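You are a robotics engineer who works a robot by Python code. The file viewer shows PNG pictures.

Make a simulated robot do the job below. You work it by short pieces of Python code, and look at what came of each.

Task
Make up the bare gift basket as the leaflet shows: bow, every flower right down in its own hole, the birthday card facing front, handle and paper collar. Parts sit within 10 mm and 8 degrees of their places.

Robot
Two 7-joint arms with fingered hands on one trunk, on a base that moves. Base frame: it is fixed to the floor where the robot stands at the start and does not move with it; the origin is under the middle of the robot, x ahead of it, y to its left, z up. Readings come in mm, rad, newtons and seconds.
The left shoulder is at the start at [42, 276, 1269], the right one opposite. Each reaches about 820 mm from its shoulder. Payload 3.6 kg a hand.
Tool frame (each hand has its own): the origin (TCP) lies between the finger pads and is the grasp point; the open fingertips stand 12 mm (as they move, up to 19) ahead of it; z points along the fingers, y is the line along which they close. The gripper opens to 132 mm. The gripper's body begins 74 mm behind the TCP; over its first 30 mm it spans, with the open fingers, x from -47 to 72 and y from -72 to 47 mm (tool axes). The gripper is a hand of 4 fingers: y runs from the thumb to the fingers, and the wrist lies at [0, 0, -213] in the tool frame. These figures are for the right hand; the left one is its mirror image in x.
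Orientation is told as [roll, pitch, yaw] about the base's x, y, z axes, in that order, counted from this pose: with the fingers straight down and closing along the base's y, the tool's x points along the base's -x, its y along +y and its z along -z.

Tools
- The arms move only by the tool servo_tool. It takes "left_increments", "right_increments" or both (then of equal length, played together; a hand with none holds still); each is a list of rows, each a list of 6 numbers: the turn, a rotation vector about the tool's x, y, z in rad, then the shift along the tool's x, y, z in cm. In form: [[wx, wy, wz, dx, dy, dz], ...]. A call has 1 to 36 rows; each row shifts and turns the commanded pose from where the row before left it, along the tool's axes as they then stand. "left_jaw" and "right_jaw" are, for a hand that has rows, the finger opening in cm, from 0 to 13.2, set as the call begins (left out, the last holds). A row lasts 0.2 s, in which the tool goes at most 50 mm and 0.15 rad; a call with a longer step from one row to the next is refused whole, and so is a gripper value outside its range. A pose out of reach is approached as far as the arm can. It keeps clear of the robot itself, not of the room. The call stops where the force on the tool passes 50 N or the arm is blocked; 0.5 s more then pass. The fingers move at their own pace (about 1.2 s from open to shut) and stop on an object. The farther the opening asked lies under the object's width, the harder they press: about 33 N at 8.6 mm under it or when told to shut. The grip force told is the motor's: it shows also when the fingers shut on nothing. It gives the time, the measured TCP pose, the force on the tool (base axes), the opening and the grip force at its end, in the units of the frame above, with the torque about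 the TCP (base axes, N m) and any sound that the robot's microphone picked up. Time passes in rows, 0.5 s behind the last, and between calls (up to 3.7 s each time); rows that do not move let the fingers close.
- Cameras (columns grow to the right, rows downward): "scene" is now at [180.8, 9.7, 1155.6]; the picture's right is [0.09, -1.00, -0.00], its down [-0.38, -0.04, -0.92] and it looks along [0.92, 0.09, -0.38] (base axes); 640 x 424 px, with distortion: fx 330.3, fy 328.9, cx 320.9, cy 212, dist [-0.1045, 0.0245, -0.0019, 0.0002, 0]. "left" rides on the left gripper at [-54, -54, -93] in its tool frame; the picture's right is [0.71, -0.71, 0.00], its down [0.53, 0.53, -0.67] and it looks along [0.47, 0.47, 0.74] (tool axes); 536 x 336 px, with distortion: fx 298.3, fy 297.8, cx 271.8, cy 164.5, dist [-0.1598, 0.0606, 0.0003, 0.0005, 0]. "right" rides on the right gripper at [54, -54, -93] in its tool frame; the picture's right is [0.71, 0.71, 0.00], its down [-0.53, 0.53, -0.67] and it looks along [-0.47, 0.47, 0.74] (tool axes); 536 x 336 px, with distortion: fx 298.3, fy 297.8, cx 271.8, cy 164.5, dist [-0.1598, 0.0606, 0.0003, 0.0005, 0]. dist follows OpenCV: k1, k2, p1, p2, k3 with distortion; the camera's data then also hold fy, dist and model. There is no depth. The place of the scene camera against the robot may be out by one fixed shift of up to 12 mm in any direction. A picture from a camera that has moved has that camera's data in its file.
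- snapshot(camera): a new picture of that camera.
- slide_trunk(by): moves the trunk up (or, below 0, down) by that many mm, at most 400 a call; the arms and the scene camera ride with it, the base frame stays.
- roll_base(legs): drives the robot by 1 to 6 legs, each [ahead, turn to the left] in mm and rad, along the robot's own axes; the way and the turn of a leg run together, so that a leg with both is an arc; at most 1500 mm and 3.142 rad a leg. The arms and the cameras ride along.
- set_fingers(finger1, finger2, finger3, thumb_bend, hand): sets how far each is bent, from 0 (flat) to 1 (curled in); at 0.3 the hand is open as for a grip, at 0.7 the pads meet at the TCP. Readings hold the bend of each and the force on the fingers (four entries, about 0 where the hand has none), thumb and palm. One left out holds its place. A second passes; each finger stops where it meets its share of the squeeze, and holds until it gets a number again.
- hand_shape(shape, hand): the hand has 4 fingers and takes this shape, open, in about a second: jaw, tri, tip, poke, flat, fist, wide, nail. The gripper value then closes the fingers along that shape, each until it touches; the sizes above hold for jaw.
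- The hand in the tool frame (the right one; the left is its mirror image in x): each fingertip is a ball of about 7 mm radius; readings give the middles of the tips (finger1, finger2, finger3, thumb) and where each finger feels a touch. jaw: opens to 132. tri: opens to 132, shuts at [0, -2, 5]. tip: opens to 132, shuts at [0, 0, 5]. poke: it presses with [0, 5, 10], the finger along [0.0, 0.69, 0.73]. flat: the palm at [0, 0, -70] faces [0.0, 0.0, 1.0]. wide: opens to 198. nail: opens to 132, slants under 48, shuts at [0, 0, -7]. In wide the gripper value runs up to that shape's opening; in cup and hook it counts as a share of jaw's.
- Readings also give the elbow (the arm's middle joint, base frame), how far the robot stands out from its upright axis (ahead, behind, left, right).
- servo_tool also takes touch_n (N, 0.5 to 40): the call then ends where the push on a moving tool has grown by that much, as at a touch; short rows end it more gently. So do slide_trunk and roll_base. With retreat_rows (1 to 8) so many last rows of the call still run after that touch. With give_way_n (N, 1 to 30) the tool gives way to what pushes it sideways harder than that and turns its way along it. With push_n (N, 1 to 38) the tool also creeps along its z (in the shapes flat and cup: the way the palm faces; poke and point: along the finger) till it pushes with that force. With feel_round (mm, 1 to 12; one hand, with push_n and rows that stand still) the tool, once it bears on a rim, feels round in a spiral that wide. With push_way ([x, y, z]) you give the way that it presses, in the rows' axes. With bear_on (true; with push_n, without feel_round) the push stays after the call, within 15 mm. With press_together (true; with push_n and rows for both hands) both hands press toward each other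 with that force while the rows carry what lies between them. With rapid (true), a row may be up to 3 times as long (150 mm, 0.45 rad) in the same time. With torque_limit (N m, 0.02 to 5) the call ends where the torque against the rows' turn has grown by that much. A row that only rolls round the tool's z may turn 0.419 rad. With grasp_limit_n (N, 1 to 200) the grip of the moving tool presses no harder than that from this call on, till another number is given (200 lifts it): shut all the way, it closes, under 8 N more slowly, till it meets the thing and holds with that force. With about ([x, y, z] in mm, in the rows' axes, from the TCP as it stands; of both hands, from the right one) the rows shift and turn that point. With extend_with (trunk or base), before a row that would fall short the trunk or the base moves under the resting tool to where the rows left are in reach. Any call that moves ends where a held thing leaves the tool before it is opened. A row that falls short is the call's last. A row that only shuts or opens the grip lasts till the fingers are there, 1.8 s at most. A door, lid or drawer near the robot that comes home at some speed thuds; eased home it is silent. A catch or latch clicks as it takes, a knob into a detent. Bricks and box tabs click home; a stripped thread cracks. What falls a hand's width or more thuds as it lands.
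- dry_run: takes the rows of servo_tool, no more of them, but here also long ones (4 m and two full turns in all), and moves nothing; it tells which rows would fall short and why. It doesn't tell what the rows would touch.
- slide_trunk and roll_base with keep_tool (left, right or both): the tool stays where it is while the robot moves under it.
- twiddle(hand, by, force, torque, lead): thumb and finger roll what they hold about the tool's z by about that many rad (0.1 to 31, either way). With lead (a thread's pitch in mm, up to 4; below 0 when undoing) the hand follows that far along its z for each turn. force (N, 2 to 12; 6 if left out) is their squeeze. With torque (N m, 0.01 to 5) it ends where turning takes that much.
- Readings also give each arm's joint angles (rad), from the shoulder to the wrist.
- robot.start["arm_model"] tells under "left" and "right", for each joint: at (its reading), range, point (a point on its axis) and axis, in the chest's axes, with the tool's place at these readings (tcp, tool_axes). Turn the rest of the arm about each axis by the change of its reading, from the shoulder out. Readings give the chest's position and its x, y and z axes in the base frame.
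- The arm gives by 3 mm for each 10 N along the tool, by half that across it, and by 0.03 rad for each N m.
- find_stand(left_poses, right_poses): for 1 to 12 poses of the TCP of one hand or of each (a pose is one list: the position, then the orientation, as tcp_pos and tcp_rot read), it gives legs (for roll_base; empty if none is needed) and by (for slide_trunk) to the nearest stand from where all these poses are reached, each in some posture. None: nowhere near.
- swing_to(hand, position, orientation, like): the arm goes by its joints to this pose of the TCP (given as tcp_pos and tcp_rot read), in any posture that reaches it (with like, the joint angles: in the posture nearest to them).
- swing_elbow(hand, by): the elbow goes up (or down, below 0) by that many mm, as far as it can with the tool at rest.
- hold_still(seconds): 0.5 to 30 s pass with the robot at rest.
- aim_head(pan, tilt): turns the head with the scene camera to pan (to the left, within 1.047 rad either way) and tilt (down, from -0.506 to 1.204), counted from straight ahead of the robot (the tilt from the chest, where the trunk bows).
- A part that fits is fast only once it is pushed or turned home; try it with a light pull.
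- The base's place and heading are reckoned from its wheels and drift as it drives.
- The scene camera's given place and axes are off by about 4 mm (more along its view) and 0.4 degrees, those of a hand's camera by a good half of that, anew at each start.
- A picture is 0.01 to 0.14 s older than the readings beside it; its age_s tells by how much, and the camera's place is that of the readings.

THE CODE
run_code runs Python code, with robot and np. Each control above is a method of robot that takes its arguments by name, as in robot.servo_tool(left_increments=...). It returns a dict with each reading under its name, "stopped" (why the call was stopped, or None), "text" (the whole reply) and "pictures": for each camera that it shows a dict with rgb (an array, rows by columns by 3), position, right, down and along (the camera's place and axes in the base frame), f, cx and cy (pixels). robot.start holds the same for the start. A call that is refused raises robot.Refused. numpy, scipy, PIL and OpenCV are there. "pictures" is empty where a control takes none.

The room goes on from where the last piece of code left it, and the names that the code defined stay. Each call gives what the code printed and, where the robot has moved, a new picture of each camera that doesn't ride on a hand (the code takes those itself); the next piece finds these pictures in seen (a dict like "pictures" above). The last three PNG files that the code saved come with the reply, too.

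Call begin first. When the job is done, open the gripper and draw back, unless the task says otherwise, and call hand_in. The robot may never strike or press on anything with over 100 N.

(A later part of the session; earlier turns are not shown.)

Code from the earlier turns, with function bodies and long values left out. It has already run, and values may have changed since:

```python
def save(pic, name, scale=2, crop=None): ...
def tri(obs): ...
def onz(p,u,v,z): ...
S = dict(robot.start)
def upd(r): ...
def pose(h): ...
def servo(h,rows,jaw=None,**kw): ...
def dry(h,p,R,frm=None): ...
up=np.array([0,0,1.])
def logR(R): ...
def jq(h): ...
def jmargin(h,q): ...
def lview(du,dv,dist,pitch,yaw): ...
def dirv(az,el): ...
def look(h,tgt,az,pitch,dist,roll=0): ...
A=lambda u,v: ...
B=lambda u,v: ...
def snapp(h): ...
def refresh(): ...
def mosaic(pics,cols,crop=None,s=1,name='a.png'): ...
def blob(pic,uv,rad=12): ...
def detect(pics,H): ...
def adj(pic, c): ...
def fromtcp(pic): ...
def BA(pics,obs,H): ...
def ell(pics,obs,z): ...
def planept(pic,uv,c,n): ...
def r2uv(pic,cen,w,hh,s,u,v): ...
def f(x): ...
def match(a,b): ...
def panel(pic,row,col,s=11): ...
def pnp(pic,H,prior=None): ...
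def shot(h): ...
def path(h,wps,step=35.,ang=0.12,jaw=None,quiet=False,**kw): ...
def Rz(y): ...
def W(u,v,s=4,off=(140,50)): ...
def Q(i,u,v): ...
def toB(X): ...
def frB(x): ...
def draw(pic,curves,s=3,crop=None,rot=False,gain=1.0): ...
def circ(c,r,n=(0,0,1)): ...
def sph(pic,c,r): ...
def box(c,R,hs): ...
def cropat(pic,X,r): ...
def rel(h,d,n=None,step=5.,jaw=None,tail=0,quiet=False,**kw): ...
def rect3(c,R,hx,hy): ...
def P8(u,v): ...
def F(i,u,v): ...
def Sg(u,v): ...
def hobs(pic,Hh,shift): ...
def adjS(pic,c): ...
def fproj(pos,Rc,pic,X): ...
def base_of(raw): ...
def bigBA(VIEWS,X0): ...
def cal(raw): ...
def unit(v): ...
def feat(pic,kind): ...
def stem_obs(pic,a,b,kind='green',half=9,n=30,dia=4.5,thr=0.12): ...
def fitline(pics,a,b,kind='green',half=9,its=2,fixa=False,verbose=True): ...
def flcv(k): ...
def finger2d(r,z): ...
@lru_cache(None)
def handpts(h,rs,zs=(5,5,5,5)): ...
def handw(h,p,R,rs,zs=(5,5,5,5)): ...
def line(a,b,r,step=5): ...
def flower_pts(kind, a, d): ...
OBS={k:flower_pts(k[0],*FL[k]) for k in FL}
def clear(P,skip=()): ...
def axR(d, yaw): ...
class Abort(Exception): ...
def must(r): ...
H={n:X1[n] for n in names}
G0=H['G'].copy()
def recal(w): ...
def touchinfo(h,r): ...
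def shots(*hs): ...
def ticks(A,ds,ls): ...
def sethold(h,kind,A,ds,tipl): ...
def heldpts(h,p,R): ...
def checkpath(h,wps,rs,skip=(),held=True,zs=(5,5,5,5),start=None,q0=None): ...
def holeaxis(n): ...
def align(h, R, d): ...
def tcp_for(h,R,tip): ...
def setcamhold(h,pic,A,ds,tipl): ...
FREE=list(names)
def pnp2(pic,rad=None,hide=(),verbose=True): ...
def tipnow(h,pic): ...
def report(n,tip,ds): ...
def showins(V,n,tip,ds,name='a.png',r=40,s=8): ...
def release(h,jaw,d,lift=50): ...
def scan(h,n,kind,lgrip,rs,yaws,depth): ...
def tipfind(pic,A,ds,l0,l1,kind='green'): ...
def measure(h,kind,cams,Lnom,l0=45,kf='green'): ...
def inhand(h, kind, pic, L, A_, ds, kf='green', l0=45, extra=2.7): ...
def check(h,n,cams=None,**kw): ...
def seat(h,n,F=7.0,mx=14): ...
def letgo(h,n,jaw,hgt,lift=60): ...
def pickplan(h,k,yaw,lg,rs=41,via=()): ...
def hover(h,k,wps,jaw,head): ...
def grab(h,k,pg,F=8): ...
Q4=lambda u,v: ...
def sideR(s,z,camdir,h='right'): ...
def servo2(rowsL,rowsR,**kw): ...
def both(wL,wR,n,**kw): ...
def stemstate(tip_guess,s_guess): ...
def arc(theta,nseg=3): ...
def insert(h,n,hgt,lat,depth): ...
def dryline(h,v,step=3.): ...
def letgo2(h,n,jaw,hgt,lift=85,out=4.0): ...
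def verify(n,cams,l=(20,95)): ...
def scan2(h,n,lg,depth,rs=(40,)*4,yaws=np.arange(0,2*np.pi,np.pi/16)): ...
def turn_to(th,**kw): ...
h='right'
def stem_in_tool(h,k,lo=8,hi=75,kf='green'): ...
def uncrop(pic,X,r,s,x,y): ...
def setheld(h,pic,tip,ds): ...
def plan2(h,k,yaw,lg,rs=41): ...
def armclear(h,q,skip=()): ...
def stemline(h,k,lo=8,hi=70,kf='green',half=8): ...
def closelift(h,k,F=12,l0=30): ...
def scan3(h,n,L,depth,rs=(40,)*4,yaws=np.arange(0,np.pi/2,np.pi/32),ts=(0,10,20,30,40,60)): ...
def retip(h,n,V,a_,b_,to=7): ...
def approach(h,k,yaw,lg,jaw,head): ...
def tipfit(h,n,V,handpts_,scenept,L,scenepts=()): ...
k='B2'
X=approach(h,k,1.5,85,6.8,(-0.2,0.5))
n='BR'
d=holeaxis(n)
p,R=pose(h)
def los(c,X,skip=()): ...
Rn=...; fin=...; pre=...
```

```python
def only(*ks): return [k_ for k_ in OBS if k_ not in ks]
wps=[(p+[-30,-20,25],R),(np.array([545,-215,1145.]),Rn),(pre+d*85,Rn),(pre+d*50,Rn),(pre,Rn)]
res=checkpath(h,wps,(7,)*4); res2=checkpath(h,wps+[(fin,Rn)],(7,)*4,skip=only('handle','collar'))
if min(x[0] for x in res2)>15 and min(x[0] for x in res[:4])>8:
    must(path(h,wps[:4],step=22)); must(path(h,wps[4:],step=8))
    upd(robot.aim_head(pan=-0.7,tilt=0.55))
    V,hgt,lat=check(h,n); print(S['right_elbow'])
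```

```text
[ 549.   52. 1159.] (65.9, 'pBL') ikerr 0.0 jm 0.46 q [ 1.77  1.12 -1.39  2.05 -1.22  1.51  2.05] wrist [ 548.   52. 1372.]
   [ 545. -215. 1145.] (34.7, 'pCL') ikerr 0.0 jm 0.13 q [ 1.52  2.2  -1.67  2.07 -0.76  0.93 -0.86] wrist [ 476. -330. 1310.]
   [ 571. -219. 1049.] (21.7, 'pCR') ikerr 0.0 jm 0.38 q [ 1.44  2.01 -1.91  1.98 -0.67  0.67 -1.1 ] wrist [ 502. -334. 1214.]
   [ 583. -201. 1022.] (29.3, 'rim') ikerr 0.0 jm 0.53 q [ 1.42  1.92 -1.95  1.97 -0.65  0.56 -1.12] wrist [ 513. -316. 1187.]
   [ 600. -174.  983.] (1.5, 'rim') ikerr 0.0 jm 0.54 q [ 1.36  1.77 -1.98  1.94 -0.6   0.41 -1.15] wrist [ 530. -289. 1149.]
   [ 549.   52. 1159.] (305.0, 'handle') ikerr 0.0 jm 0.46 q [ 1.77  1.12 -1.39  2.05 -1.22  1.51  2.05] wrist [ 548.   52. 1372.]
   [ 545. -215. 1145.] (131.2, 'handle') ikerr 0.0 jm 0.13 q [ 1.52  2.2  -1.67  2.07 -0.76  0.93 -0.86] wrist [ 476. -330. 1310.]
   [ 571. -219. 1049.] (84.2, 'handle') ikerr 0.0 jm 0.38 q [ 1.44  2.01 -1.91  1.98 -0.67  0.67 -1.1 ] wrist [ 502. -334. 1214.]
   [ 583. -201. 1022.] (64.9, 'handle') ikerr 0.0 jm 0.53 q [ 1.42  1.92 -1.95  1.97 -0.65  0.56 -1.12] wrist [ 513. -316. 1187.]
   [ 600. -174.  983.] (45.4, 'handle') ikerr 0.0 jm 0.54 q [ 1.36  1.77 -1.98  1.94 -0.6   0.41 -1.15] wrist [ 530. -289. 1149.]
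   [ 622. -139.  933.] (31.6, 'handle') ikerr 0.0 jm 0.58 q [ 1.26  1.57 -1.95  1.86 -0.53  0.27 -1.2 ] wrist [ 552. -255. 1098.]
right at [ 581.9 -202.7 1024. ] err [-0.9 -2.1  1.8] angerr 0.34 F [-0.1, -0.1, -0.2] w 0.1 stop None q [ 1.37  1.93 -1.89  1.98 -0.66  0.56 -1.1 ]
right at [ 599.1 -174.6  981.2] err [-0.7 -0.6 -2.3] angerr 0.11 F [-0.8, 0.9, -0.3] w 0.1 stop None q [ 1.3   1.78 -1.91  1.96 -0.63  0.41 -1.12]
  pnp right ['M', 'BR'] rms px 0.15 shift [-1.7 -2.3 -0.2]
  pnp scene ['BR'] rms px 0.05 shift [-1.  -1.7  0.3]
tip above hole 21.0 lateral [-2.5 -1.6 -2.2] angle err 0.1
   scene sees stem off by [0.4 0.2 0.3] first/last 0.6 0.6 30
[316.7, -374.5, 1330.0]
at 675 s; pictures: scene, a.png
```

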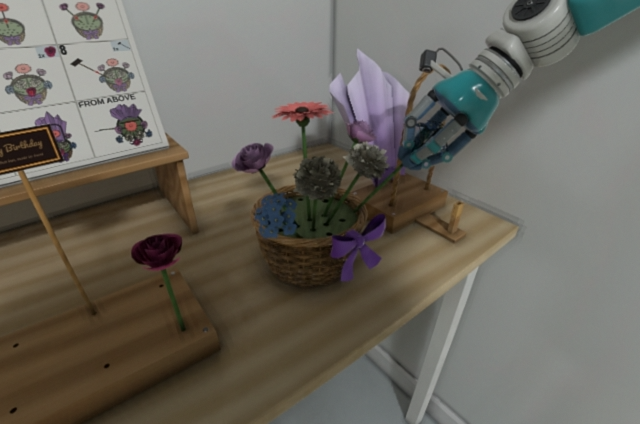

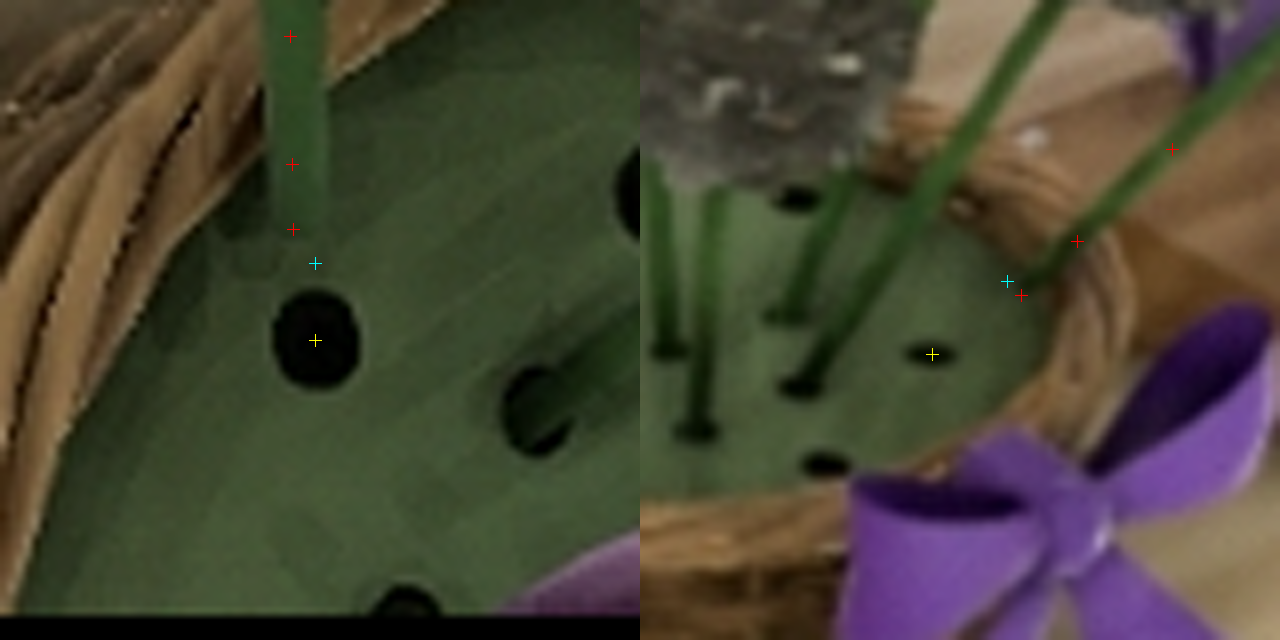

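```python
must(rel(h,-lat*0.88,step=2,tail=1)); must(rel(h,-d*(hgt-7),step=3,touch_n=2.5,tail=1))
V,hgt,lat=check(h,n); dryline(h,-d*(hgt+54))
```

```text
right moved [3.  1.5 1. ] at [ 601.5 -172.2  983.3] F [0.6, -0.1, -0.3] ff [10.8, 10.8, 10.7, 0.1, 11.1, 0.2] w 0.1 g 12.1 stop None
right moved [  5.1   7.3 -10. ] at [ 606.6 -164.9  973.3] F [-0.1, 0.7, 0.6] ff [11.4, 10.9, 11.1, 0.0, 11.2, 0.1] w 0.1 g 12.7 stop None
  pnp right ['M'] rms px 0.03 shift [-1.2 -1.4 -0.8]
  pnp scene ['BR'] rms px 0.04 shift [-1.  -1.7  0.2]
tip above hole 5.7 lateral [0.6 0.5 0.6] angle err 0.1
   scene sees stem off by [0.8 0.4 0.6] first/last 0.9 0.9 30
every row is in reach
at 678 s; pictures: scene, a.png
```

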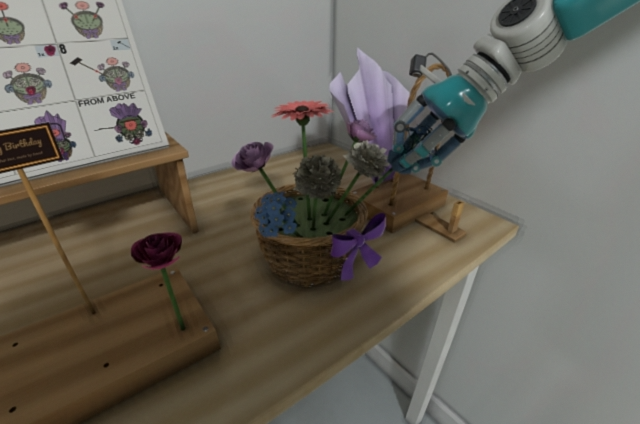

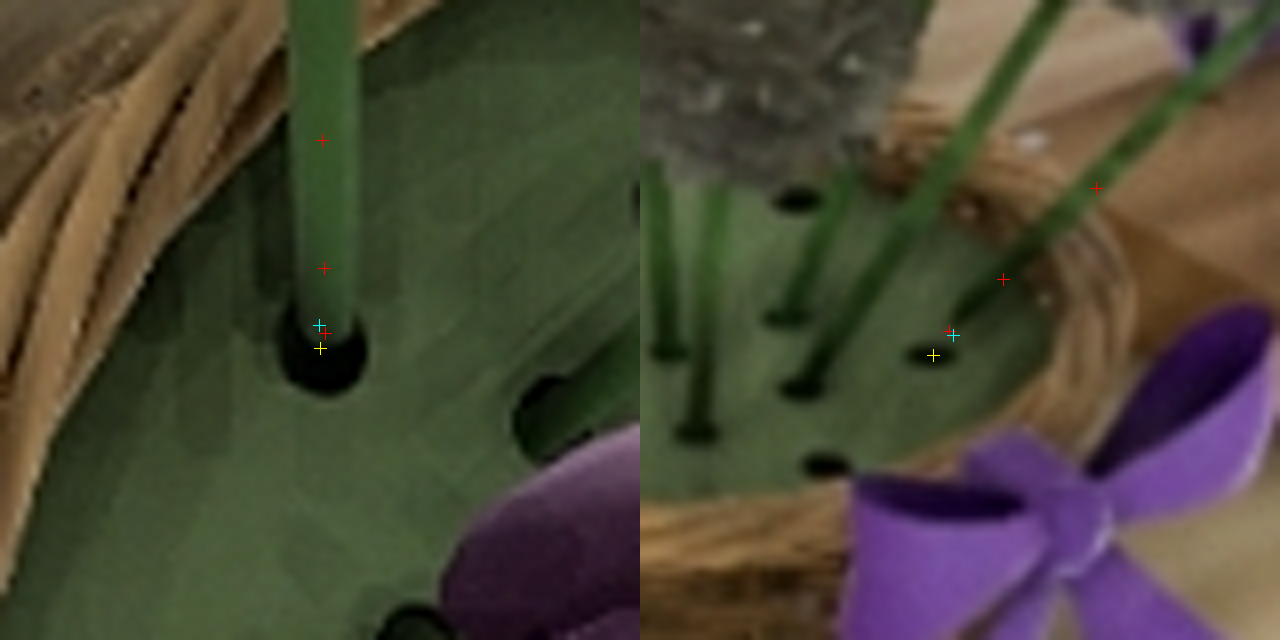

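```python
rel(h,-lat*1.4,step=2,tail=1); FREE.remove(n); p0=pose(h)[0]; h0=hgt
r=rel(h,-d*(hgt+45+8),step=2.5,touch_n=2.5); print('depth',h0-(pose(h)[0]-p0)@-d)
if (pose(h)[0]-p0)@-d-h0>38: r=rel(h,-d*9,step=1.0,touch_n=5); print('depth',h0-(pose(h)[0]-p0)@-d)
r=upd(robot.hold_still(seconds=1.0)); print(S['right_mean force'],np.dot(S['right_mean force'],d))
V,hgt,lat=check(h,n,name='b.png',r=60,s=6)
```

```text
right moved [-0.9 -1.1 -1.8] at [ 605.6 -165.9  971.5] F [0.1, 0.1, -0.4] ff [11.8, 11.2, 11.7, 0.0, 11.5, 0.0] w 0.1 g 11.8 stop None
right moved [ 17.8  30.2 -40.6] at [ 623.4 -135.7  930.9] F [0.4, -0.3, -0.1] ff [12.4, 10.8, 12.0, 0.0, 11.2, 0.0] w 0.1 g 11.8 stop stopped in row 24 (right hand): the force on the tool changed by as much as was asked; the commanded pose now lies on the row's line, as far along as the tool got
depth -47.875944245968924
right moved [-1.1  0.1 -0.2] at [ 622.3 -135.6  930.7] F [1.0, -1.4, 1.8] ff [12.6, 11.3, 11.9, 0.0, 11.6, 0.0] w 0.1 g 12.2 stop stopped in row 3 (right hand): the force on the tool changed by as much as was asked; the commanded pose now lies on the row's line, as far along as the tool got
depth -47.71047616953378
[-0.4, -1.61, 1.89] 2.4583527295768723
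no holes
no holes
tip above hole -49.3 lateral [-0.2  2.5  1.6] angle err 0.2
   scene sees stem off by [0.7 0.4 0.6] first/last 1.2 0.5 18
at 687 s; pictures: scene, b.png
```

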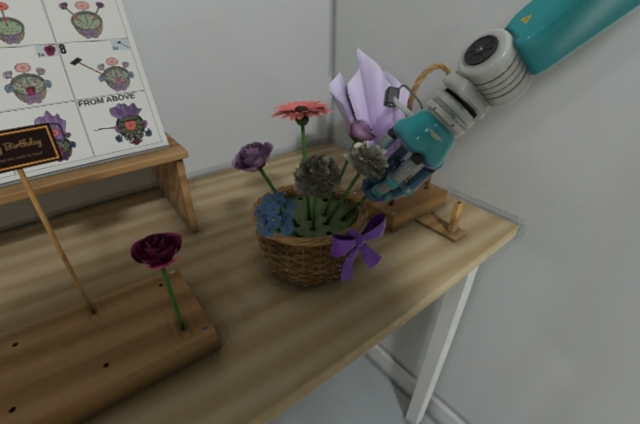

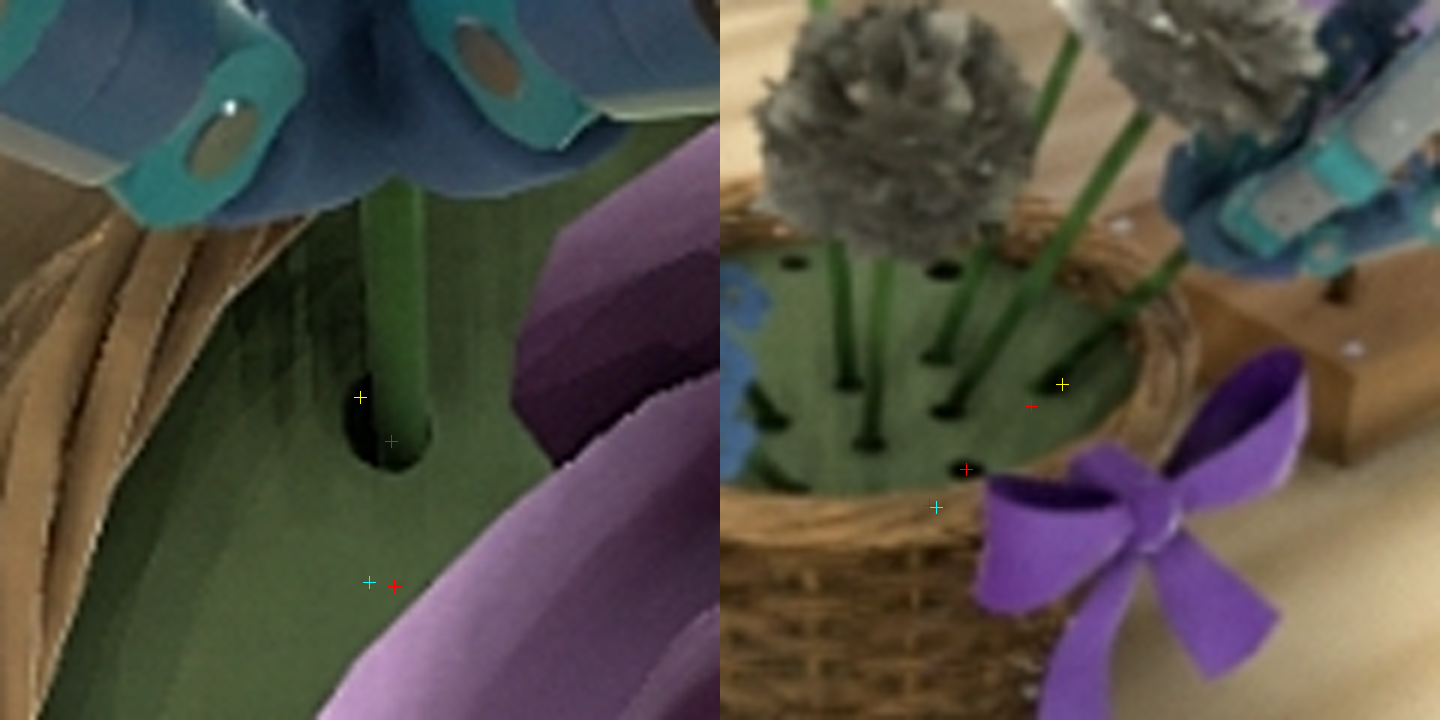

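```python
letgo2(h,n,6.4,-46,out=2.5)
must(rel(h,d*30,step=10))
V=shots(h,'scene')
mosaic([draw(V[0],[],2,None,gain=1.4,rot=True)],1,None,1,'a.png'); save(draw(V[1],[],2,cropat(V[1],G0+[0,0,60],110),gain=1.3),'b.png')
print('M'); scan3(h,'M',111,45,(38,)*4,yaws=np.arange(0,np.pi/2,np.pi/16))
```

```text
open 64.1 [0.1, 0.0, 0.1, 0.0, 0.0, 0.0] None
right moved [-30.5 -45.5  65.4] at [ 592.6 -183.3  994.9] F [0.5, -0.4, 0.1] ff [0.1, 0.1, 0.0, 0.0, 0.0, 0.0] w 64.1 g 0.0 stop None
right moved [ -9.9 -14.7  21.3] at [ 582.7 -198.  1016.2] F [0.3, -0.3, -0.6] ff [0.0, 0.1, 0.0, 0.1, 0.0, 0.1] w 64.1 g 0.1 stop None
M
0.0 open (-6.8, 'bow') shut (-5.9, 'bow') cam -128.0
0.2 open (-6.8, 'bow') shut (-5.9, 'bow') cam -117.0
0.39 open (-14.4, 'pCL') shut (-6.5, 'pCL') cam -107.0
0.59 open (-17.6, 'pCL') shut (-10.8, 'pCL') cam -98.0
0.79 open (-19.9, 'pCL') shut (-12.5, 'pCL') cam -89.0
0.98 open (-19.8, 'pCR') shut (-12.5, 'pCR') cam -80.0
1.18 open (-18.0, 'pCR') shut (-10.8, 'pCR') cam -71.0
1.37 open (-13.8, 'pCR') shut (-6.0, 'pCR') cam -62.0
at 698 s; pictures: scene, a.png, b.png
```

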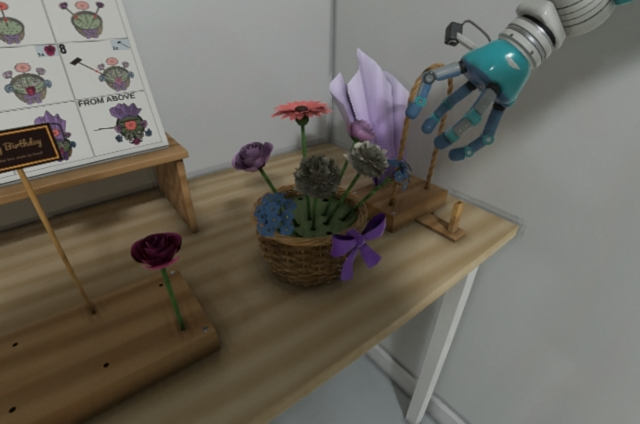

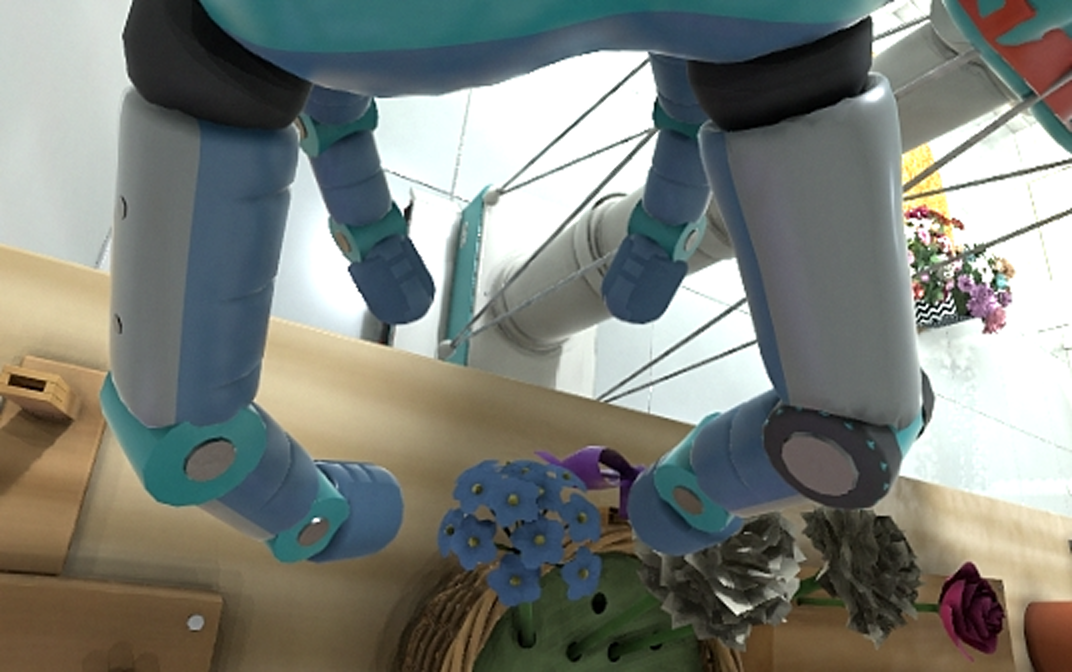

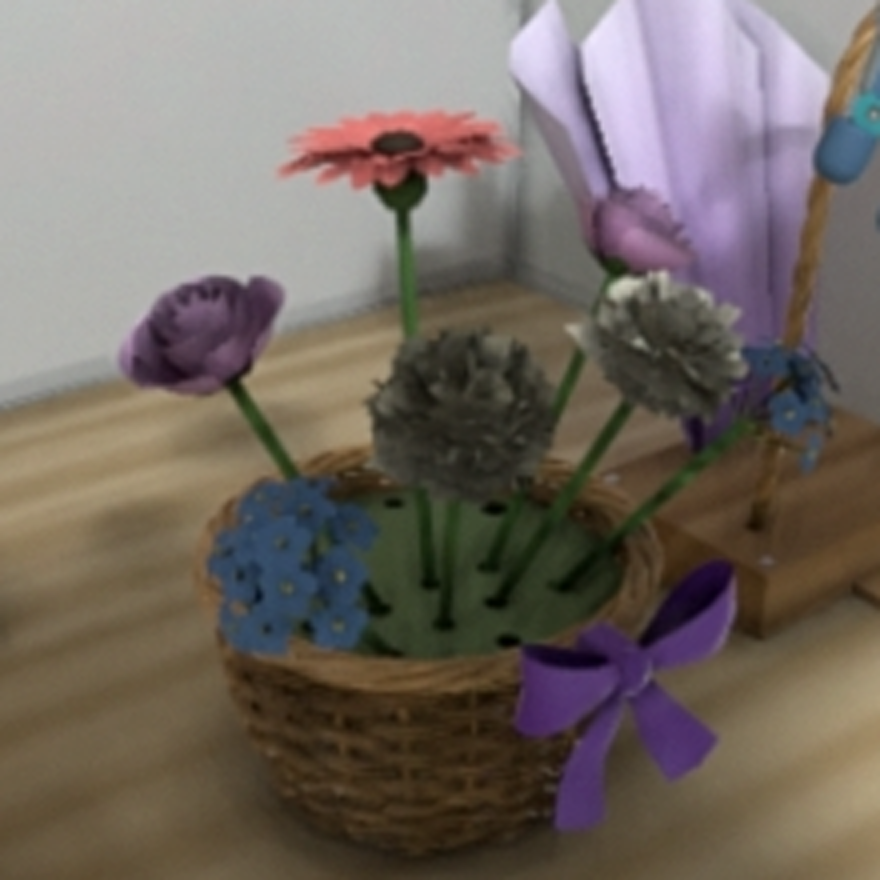

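```python
V0=V
p,R=pose(h)
pv,Rv=look(h,np.array([600,-70,960.]),0.1,0.75,215); print(pv,Rv)
for roll in (0,np.pi/2,np.pi,-np.pi/2):
    pv,Rv=look(h,np.array([600,-70,960.]),0.1,0.75,215,roll); print(roll,pv.round(),Rv[:,2].round(2)); checkpath(h,[(p+d*30+[0,0,30],R),(pv,Rv)],(39,)*4)
print(OBS['bow'].round())
print(handpts(h,(7,)*4,(5,)*4)[:16].round(), handpts(h,(38,)*4,(5,)*4)[:16].round())
```

```text
[ 526.789  -78.314 1020.456] [[-0.771  0.631  0.088]
 [ 0.634  0.773  0.009]
 [-0.062  0.063 -0.996]]
0 [ 527.  -78. 1020.] [ 0.09  0.01 -1.  ]
   [ 572. -215. 1068.] (50.8, 'handle') ikerr 0.0 jm 0.51 q [ 1.45  2.04 -1.84  2.01 -0.71  0.71 -1.02] wrist [ 503. -330. 1233.]
   [ 527.  -78. 1020.] (19.9, 'pCR') ikerr 47.1 jm 0.02 q [ 0.24  0.84 -0.04  2.26 -2.08  1.99  2.98] wrist [ 515. -133. 1201.]
1.5707963267948966 [ 530.  -71. 1024.] [ 0.47  0.72 -0.51]
   [ 572. -215. 1068.] (50.8, 'handle') ikerr 0.0 jm 0.51 q [ 1.45  2.04 -1.84  2.01 -0.71  0.71 -1.02] wrist [ 503. -330. 1233.]
   [ 530.  -71. 1024.] (19.9, 'pCR') ikerr 18.1 jm 0.02 q [ 1.74  1.84 -2.54  2.36 -1.94 -0.25 -1.83] wrist [ 428. -224. 1132.]
3.141592653589793 [ 535.  -76. 1029.] [ 0.99  0.1  -0.02]
   [ 572. -215. 1068.] (50.8, 'handle') ikerr 0.0 jm 0.51 q [ 1.45  2.04 -1.84  2.01 -0.71  0.71 -1.02] wrist [ 503. -330. 1233.]
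   [ 535.  -76. 1029.] (24.6, 'pCR') ikerr 130.3 jm 0.02 q [ 2.04  2.55 -2.55  2.49 -2.84  0.14  0.2 ] wrist [ 368. -255. 1177.]
-1.5707963267948966 [ 532.  -83. 1026.] [ 0.61 -0.61 -0.51]
   [ 572. -215. 1068.] (50.8, 'handle') ikerr 0.0 jm 0.51 q [ 1.45  2.04 -1.84  2.01 -0.71  0.71 -1.02] wrist [ 503. -330. 1233.]
   [ 532.  -83. 1026.] (26.7, 'pCL') ikerr 59.3 jm 0.02 q [ 1.54  0.96 -1.91  2.45 -2.29  1.99  2.98] wrist [ 431.   28. 1150.]
[[ 571. -114.  909.   12.]
 [ 571. -109.  909.   12.]
 [ 570. -104.  909.   12.]
 [ 570.  -99.  909.   12.]
 [ 569.  -95.  909.   12.]
 [ 569.  -90.  909.   12.]
 [ 568.  -85.  909.   12.]
 [ 568.  -80.  909.   12.]
 [ 567.  -75.  909.   12.]
 [ 567.  -70.  909.   12.]
 [ 566.  -65.  909.   12.]
 [ 566.  -60.  909.   12.]
 [ 566.  -55.  909.   12.]
 [ 565.  -50.  909.   12.]
 [ 565.  -45.  909.   12.]
 [ 564.  -40.  909.   12.]
 [ 564.  -36.  909.   12.]
 [ 563.  -31.  909.   12.]
 [ 582.  -71.  903.    8.]
 [ 578.  -71.  903.    8.]
 [ 573.  -72.  903.    8.]
 [ 569.  -72.  903.    8.]
 [ 564.  -73.  903.    8.]]
[[ 35.   0. -67.   8.]
 [ 35.   0. -59.   8.]
 [ 36.   0. -51.   8.]
 [ 36.   0. -43.   8.]
 [ 36.   0. -35.   8.]
 [ 33.   0. -30.   8.]
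 [ 30.   0. -25.   8.]
 [ 28.   0. -20.   8.]
 [ 25.   0. -15.   8.]
 [ 22.   0. -10.   8.]
 [ 19.   0.  -7.   8.]
 [ 16.   0.  -4.   8.]
 [ 13.   0.  -1.   8.]
 [ 10.   0.   2.   8.]
 [  7.   0.   5.   8.]
 [ 33.   0. -82.  13.]] [[ 39.   0. -68.   8.]
 [ 43.   0. -61.   8.]
 [ 47.   0. -54.   8.]
 [ 51.   0. -48.   8.]
 [ 55.   0. -41.   8.]
 [ 54.   0. -35.   8.]
 [ 53.   0. -29.   8.]
 [ 52.   0. -24.   8.]
 [ 51.   0. -18.   8.]
 [ 50.   0. -12.   8.]
 [ 48.   0.  -9.   8.]
 [ 45.   0.  -5.   8.]
 [ 43.   0.  -2.   8.]
 [ 40.   0.   2.   8.]
 [ 38.   0.   5.   8.]
 [ 33.   0. -82.  13.]]
at 698 s; pictures: none, as the robot has not moved
```

```python
def outline(pic,c,r): return circ(c,r,unit(c-pic['position']))
V=V0
cs={}
for n_ in ('CL','CR'):
    O_=OBS['p'+n_]; dd_=unit(holeaxis(n_)+0.05*unit(-up+holeaxis(n_)*holeaxis(n_)[2])); cs[n_]=H[n_]+holeaxis(n_)*(30-38.5)+dd_*135; print(n_,cs[n_])
ims=[]
for w in V:
    cv_=[(outline(w,c,28),(255,0,0)) for c in cs.values()]+[(np.array([564,-73,903.]),(0,255,0)),(np.array([582,-71,903.]),(0,255,0)),(np.array([571,-114,921.]),(255,255,0)),(np.array([563,-31,921.]),(255,255,0))]
    ims.append(draw(w,cv_,4,cropat(w,np.array([590,-70,950.]),90),gain=1.5,rot='hand' in w))
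mosaic(ims,2,None,1,'a.png')
```

```text
CL [591.586 -32.28  990.896]
CR [ 598.727 -106.979  990.905]
at 698 s; pictures: a.png
```

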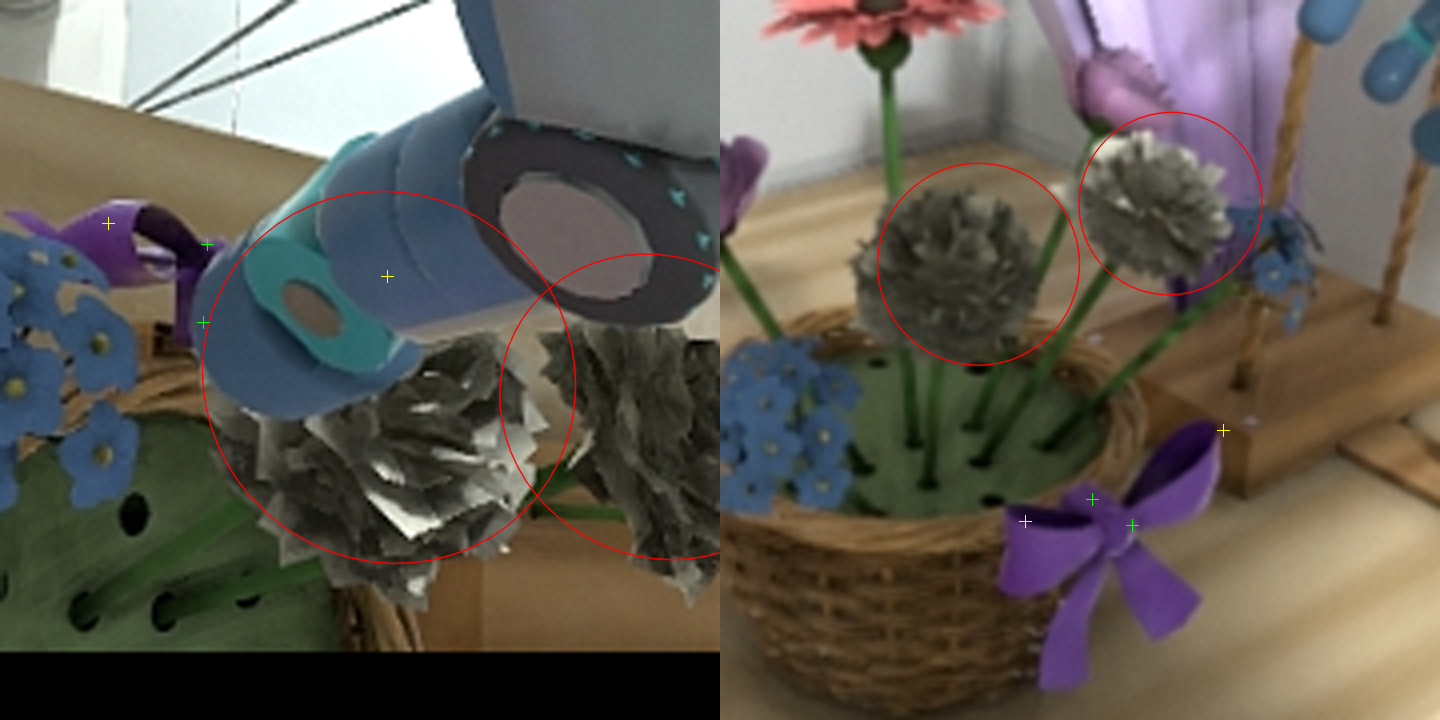

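```python
p,R=pose(h)
must(path(h,[(p+d*30+[0,0,40],R)],step=20))
wps=[(np.array([580,-110,1105.]),Rz(2.2))]; checkpath(h,wps,(73,)*4); must(path(h,wps,step=22,jaw=13.2)); Va=shots(h)[0]
wps=[(np.array([585,-20,1105.]),Rz(1.0))]; checkpath(h,wps,(73,)*4); must(path(h,wps,step=22)); Vb,Vs=shots(h,'scene')
Va,Vb,Vs=[pnp2(w) for w in (Va,Vb,Vs)]
ims=[]
for w in (Va,Vb):
    cv_=[(outline(w,c,28),(255,0,0)) for c in cs.values()]+[(np.array([564,-73,903.]),(0,255,0)),(np.array([582,-71,903.]),(0,255,0))]+[(H[x],(255,255,0)) for x in FREE]
    ims.append(draw(w,cv_,2,None,gain=1.5))
mosaic(ims,1,None,1,'a.png')
```

```text
right at [ 572.9 -215.1 1079. ] err [ 0.5 -0.4  0.7] angerr 0.06 F [-0.3, 0.9, -0.3] w 64.0 stop None q [ 1.44  2.06 -1.79  2.01 -0.72  0.74 -0.99]
   [ 580. -110. 1105.] (44.5, 'pG') ikerr 0.0 jm 0.37 q [ 1.61  1.53 -1.53  2.06 -1.32  1.41  0.34] wrist [ 580. -110. 1318.]
right at [ 579.3 -111.1 1106. ] err [-0.7 -1.1  1. ] angerr 0.14 F [-0.3, -0.6, -0.3] w 132.0 stop None q [ 1.64  1.54 -1.55  2.07 -1.31  1.41  0.34]
   [ 585.  -20. 1105.] (44.0, 'pG') ikerr 0.0 jm 0.45 q [ 1.74  1.28 -1.6   2.03 -1.29  1.36  1.75] wrist [ 585.  -20. 1318.]
right at [ 583.9  -19.3 1106.4] err [-1.1  0.7  1.4] angerr 0.69 F [-0.2, -0.8, 0.4] w 132.0 stop None q [ 1.78  1.28 -1.64  2.02 -1.27  1.35  1.74]
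no holes
no holes
no holes
at 705 s; pictures: scene, a.png
```

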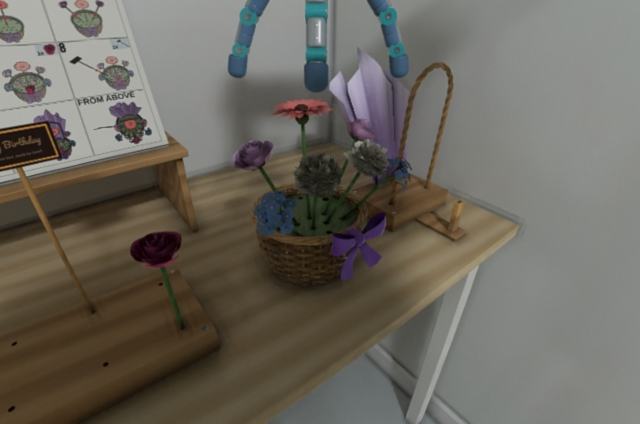

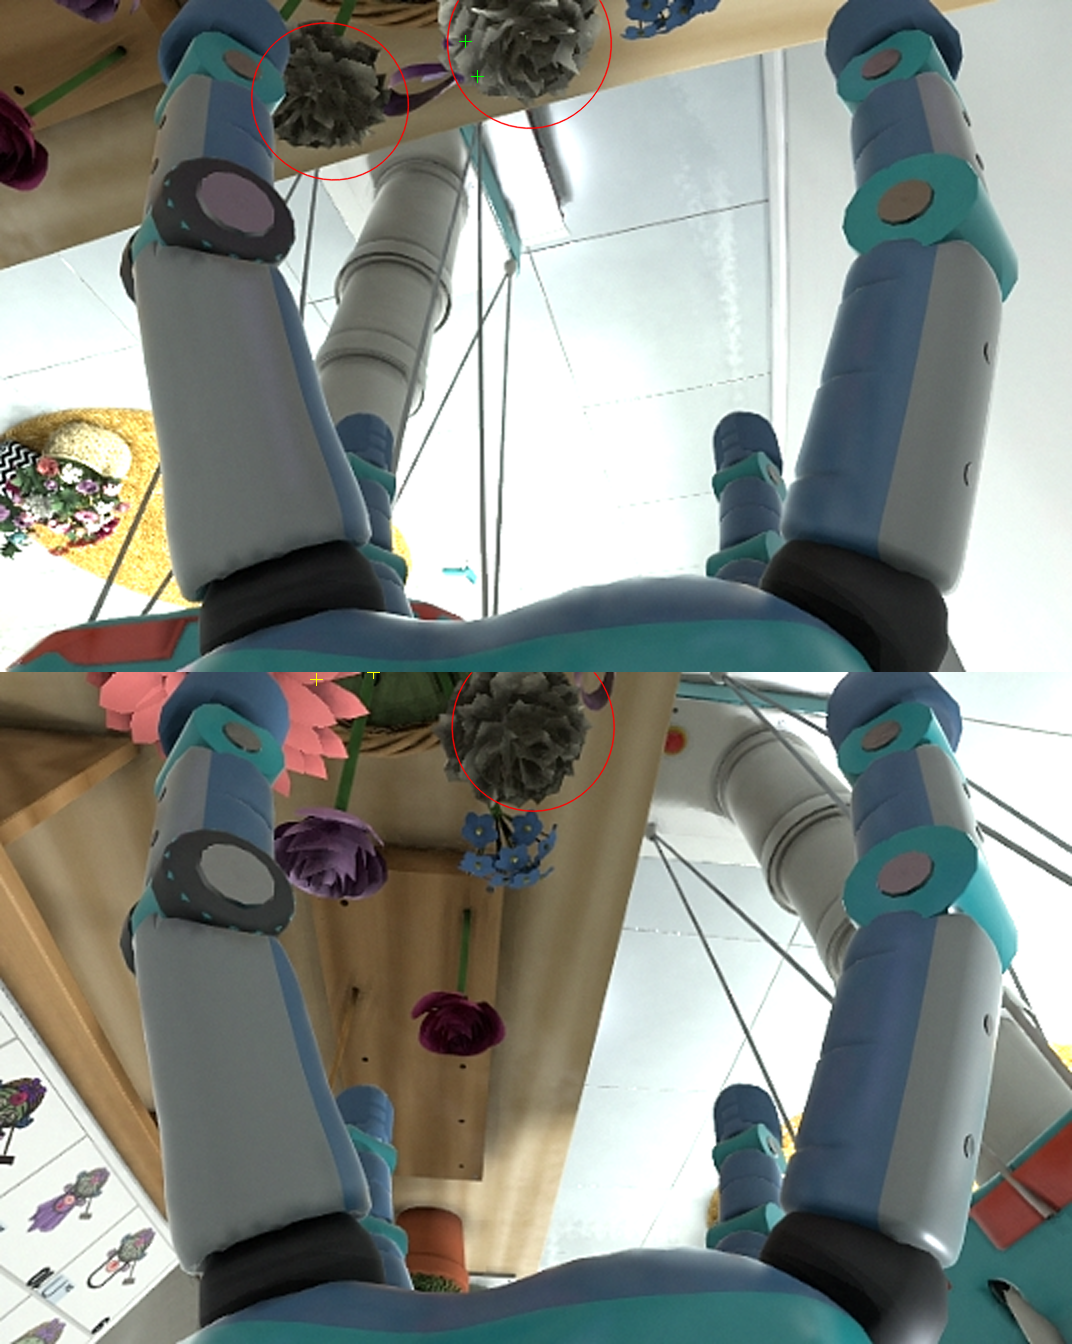

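```python
cS=cropat(V0[1],np.array([590,-70,950.]),90)
sc=lambda x,y:(V0[1],cS[0]+(x-720+0.5)/4-0.5,cS[1]+(y+0.5)/4-0.5)
cL,e1=tri([(Va,164,42),(Vb,257,29),sc(948,272)]); cR,e2=tri([(Va,259,14),sc(1150,205)])
off=np.array([1.3,2.2,0]); cL-=off; cR-=off; print(cL,e1,cR,e2)
for n_,c in (('CL',cL),('CR',cR)):
    dd_=unit(c-H[n_]); print(n_,np.linalg.norm(c-H[n_]),np.degrees(np.arccos(dd_@holeaxis(n_))))
    OBS['p'+n_]=np.vstack([line(H[n_],c,2.5),np.c_[circ(c,10,dd_)[::4],np.full(15,15.5)],[[*c,19]]])
knot=line(np.array([584,-71,901.]),np.array([566,-73,901.]),7)
OBS['bow']=np.vstack([knot,line(np.array([567,-73,900.]),np.array([570,-112,912.]),11),line(np.array([567,-73,900.]),np.array([563,-33,912.]),11)])
n='M'; d=holeaxis(n); o=unit(-up+d*d[2]); Rm=axR(d,0.09)
for L_,depth in ((111,45),):
  for t,r_ in ((0,7),(0,14),(10,14),(10,22),(18,22),(18,30),(25,30),(25,35),(35,35),(45,35),(60,35),(80,35)):
    P=handw(h,H[n]+d*(L_-depth+t),Rm,(r_,)*4); print(t,r_,[clear(P,only(x)) for x in ('bow','pCL','pCR','pBL','pBR','rim')])
```

```text
[596.672 -31.553 986.109] [2.4, 0.5, 2.5] [ 603.195 -106.478  989.046] [0.0, 0.0]
CL 120.22488827621508 2.497748536968191
CR 123.0284293917521 1.9780249184881573
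0 7 [(3.0, 'bow'), (6.1, 'pCL'), (6.0, 'pCR'), (34.7, 'pBL'), (34.7, 'pBR'), (13.4, 'rim')]
0 14 [(-1.7, 'bow'), (4.6, 'pCL'), (4.6, 'pCR'), (29.9, 'pBL'), (29.9, 'pBR'), (13.3, 'rim')]
10 14 [(5.3, 'bow'), (5.4, 'pCL'), (4.8, 'pCR'), (33.5, 'pBL'), (33.6, 'pBR'), (23.2, 'rim')]
10 22 [(0.6, 'bow'), (4.4, 'pCL'), (3.9, 'pCR'), (28.9, 'pBL'), (28.9, 'pBR'), (24.6, 'rim')]
18 22 [(7.5, 'bow'), (4.8, 'pCL'), (4.5, 'pCR'), (31.5, 'pBL'), (31.6, 'pBR'), (32.3, 'rim')]
18 30 [(6.0, 'bow'), (4.3, 'pCL'), (3.6, 'pCR'), (26.5, 'pBL'), (26.5, 'pBR'), (34.3, 'rim')]
25 30 [(12.7, 'bow'), (4.3, 'pCL'), (3.9, 'pCR'), (28.3, 'pBL'), (28.3, 'pBR'), (41.2, 'rim')]
25 35 [(12.9, 'bow'), (4.3, 'pCL'), (3.6, 'pCR'), (25.2, 'pBL'), (25.3, 'pBR'), (41.9, 'rim')]
35 35 [(22.6, 'bow'), (4.7, 'pCL'), (4.2, 'pCR'), (29.7, 'pBL'), (30.0, 'pBR'), (51.7, 'rim')]
45 35 [(31.1, 'bow'), (6.4, 'pCL'), (5.5, 'pCR'), (35.2, 'pBL'), (35.5, 'pBR'), (61.5, 'rim')]
60 35 [(44.4, 'bow'), (11.4, 'pCL'), (9.8, 'pCR'), (43.7, 'pBL'), (44.1, 'pBR'), (76.2, 'rim')]
80 35 [(63.1, 'bow'), (24.7, 'pCL'), (22.6, 'pCR'), (56.6, 'pBL'), (57.2, 'pBR'), (95.6, 'rim')]
at 705 s; pictures: none, as the robot has not moved
```

```python
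for uv in ((205,280),(170,240),(60,205),(62,255),(55,225)): print(uv,np.round(onz(Va,*uv,0)))
k='M'; p,R=pose(h)
must(path(h,[(np.array([580,60,1110.]),Rz(0.9))],step=25,jaw=6.8))
X=approach(h,k,0.8,82,6.8,(-0.2,0.6))
```

```text
(205, 280) [-1655.   838.     0.]
(170, 240) [-1021.   896.     0.]
(60, 205) [-543. 1514.    0.]
(62, 255) [-1134.  1944.     0.]
(55, 225) [-743. 1711.    0.]
right at [ 583.6   58.7 1108.7] err [ 3.6 -1.3 -1.3] angerr 0.42 F [-0.5, -0.8, 0.4] w 74.8 stop None q [ 1.82  1.05 -1.61  1.96 -1.26  1.34  2.01]
   [ 596.  149. 1106.] (55.5, 'K') ikerr 0.0 jm 0.59 q [ 1.85  0.77 -1.6   1.73 -1.25  1.33  2.18] wrist [ 591.  148. 1319.]
   [598. 149. 987.] (32.6, 'K') ikerr 0.0 jm 0.7 q [ 1.67  0.67 -1.72  1.72 -1.45  1.15  2.24] wrist [ 593.  149. 1200.]
   [600. 149. 918.] (30.7, 'pPL') ikerr 0.0 jm 0.75 q [ 1.56  0.59 -1.79  1.63 -1.55  1.05  2.25] wrist [ 595.  149. 1131.]
((58.8, 'K'), array([ 539., -100., 1268.]))
right at [ 595.6  149.1 1106. ] err [-0.1  0.2  0. ] angerr 0.17 F [0.6, -0.5, -0.4] w 67.9 stop None q [ 1.85  0.77 -1.61  1.74 -1.25  1.32  2.18]
right at [598.7 148.  986.8] err [ 0.7 -1.1 -0.2] angerr 0.16 F [0.1, 0.3, 0.5] w 67.9 stop None q [ 1.67  0.68 -1.72  1.72 -1.46  1.15  2.24]
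  n [20, 30] rms 0.09
[602.422 153.839 836.042] [-0.037 -0.004  0.999]
head off axis [-1.4  5.4 -0. ]
right moved [-2.5  6.2  0.8] at [596.1 154.1 987.9] F [1.2, -0.4, 0.3] ff [0.0, 0.0, 0.1, 0.0, 0.0, 0.0] w 67.9 g 0.0 stop None
right moved [  3.2  -1.8 -69.2] at [599.3 152.3 918.7] F [0.3, 0.5, -0.2] ff [0.1, 0.1, 0.0, 0.1, 0.0, 0.0] w 67.9 g 0.0 stop None
  n [30, 30] rms 0.05
  stem at tip level [-1.2  0.2  5. ] tips centre [ 0.2 -0.4  5. ] lean [-0.037 -0.006  0.999] foot [0.5 0.  0. ]
at 718 s; pictures: scene, a.png, b.png
```

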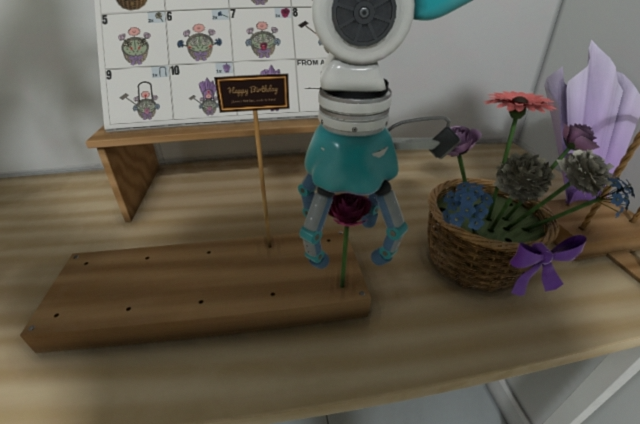

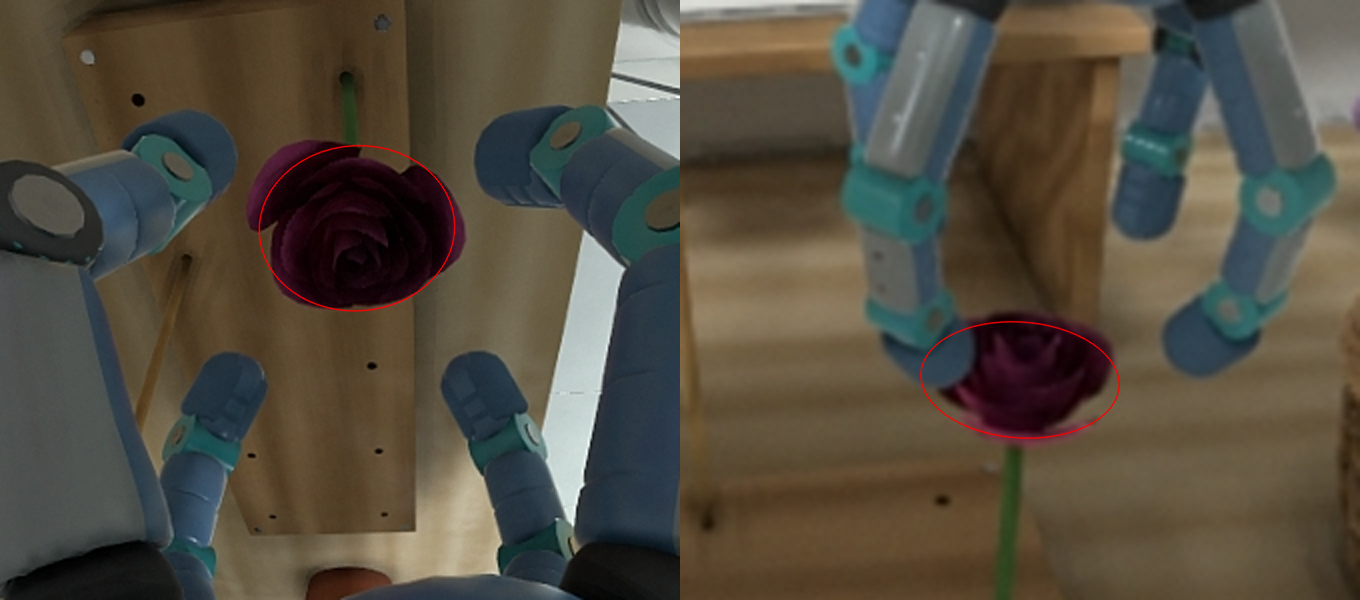

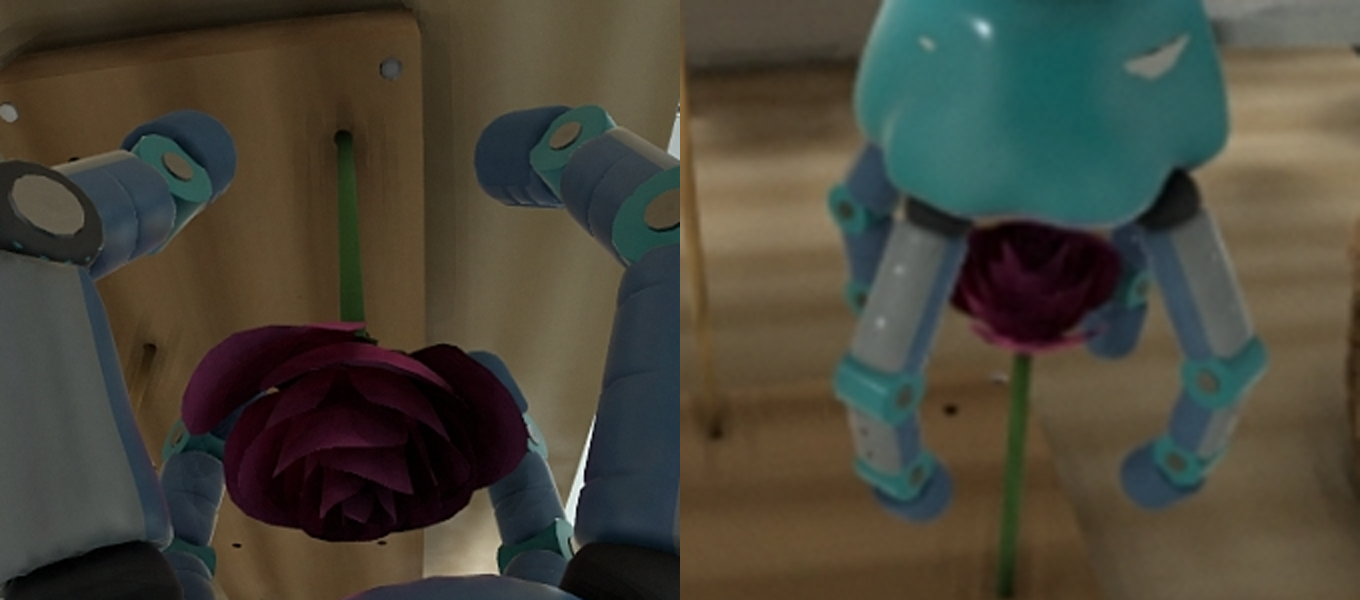

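```python
p,R=pose(h); rel(h,R@np.array([X[0],X[1],0])*0.9,step=1.5,tail=1)
def closeauto(h,k,**kw):
    for it in range(3):
        try: return closelift(h,k,**kw)
        except Abort as e:
            if 'central' not in str(e): raise
            c=np.mean(S[h+'_fingertips'],0); servo(h,[[0]*6]*5,1.8); p,R=pose(h); rel(h,R@np.array([c[0],c[1],0])*1.6,step=1.5,tail=1)
    raise Abort('no central grip')
Lnom=closeauto(h,k)
```

```text
right moved [1.  1.5 0.7] at [600.2 153.9 919.4] F [0.4, -0.1, 0.3] ff [0.0, 0.0, 0.0, 0.0, 0.0, 0.0] w 67.9 g 0.0 stop None
[[6.3, 0.5, 5.2], [0.3, 9.1, 2.9], [-6.3, -0.6, 4.7], [-0.1, -4.5, 4.2]] [11.5 12.2 11.4  0.1 13.7  0.1] ['right_touch: [[1.7, 0.6, 5.1], [0.3, 4.9, 4.6], [-1.8, 1.4, 4.8], [-0.2, 0.8, 4.9]]'] [2.7, -1.3, -0.4]
L 110.24202773319129
right moved [ 0.2 -0.4 15.5] at [601.6 153.  932. ] F [1.4, 0.0, -1.2] ff [8.8, 8.5, 8.2, 0.1, 9.4, 0.0] w 0.1 g 9.1 stop None
right moved [-3.6  0.2 65.4] at [598.  153.2 997.4] F [0.3, 0.4, -0.8] ff [8.6, 9.1, 8.4, 0.0, 9.9, 0.1] w 0.1 g 8.5 stop None
  n [29, 30] rms 0.16
  line in tool [-0.3  4.3 30. ] [-0.6  4.  98.2] at grip [-0.2  4.4  5. ]
  tip z [117.0, 110.2] nominal 110.2
  in hand: tip [  0.1   3.5 110.2] ax [-0.015  0.009  1.   ] plane off 2.2 n 30
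[[6.3, 0.5, 5.2], [-0.2, 9.9, 3.9], [-6.3, -0.6, 4.7], [0.9, -2.5, 4.9]] [8.6, 8.5, 8.3, 0.0, 9.8, 0.1]
at 728 s; pictures: scene, a.png
```

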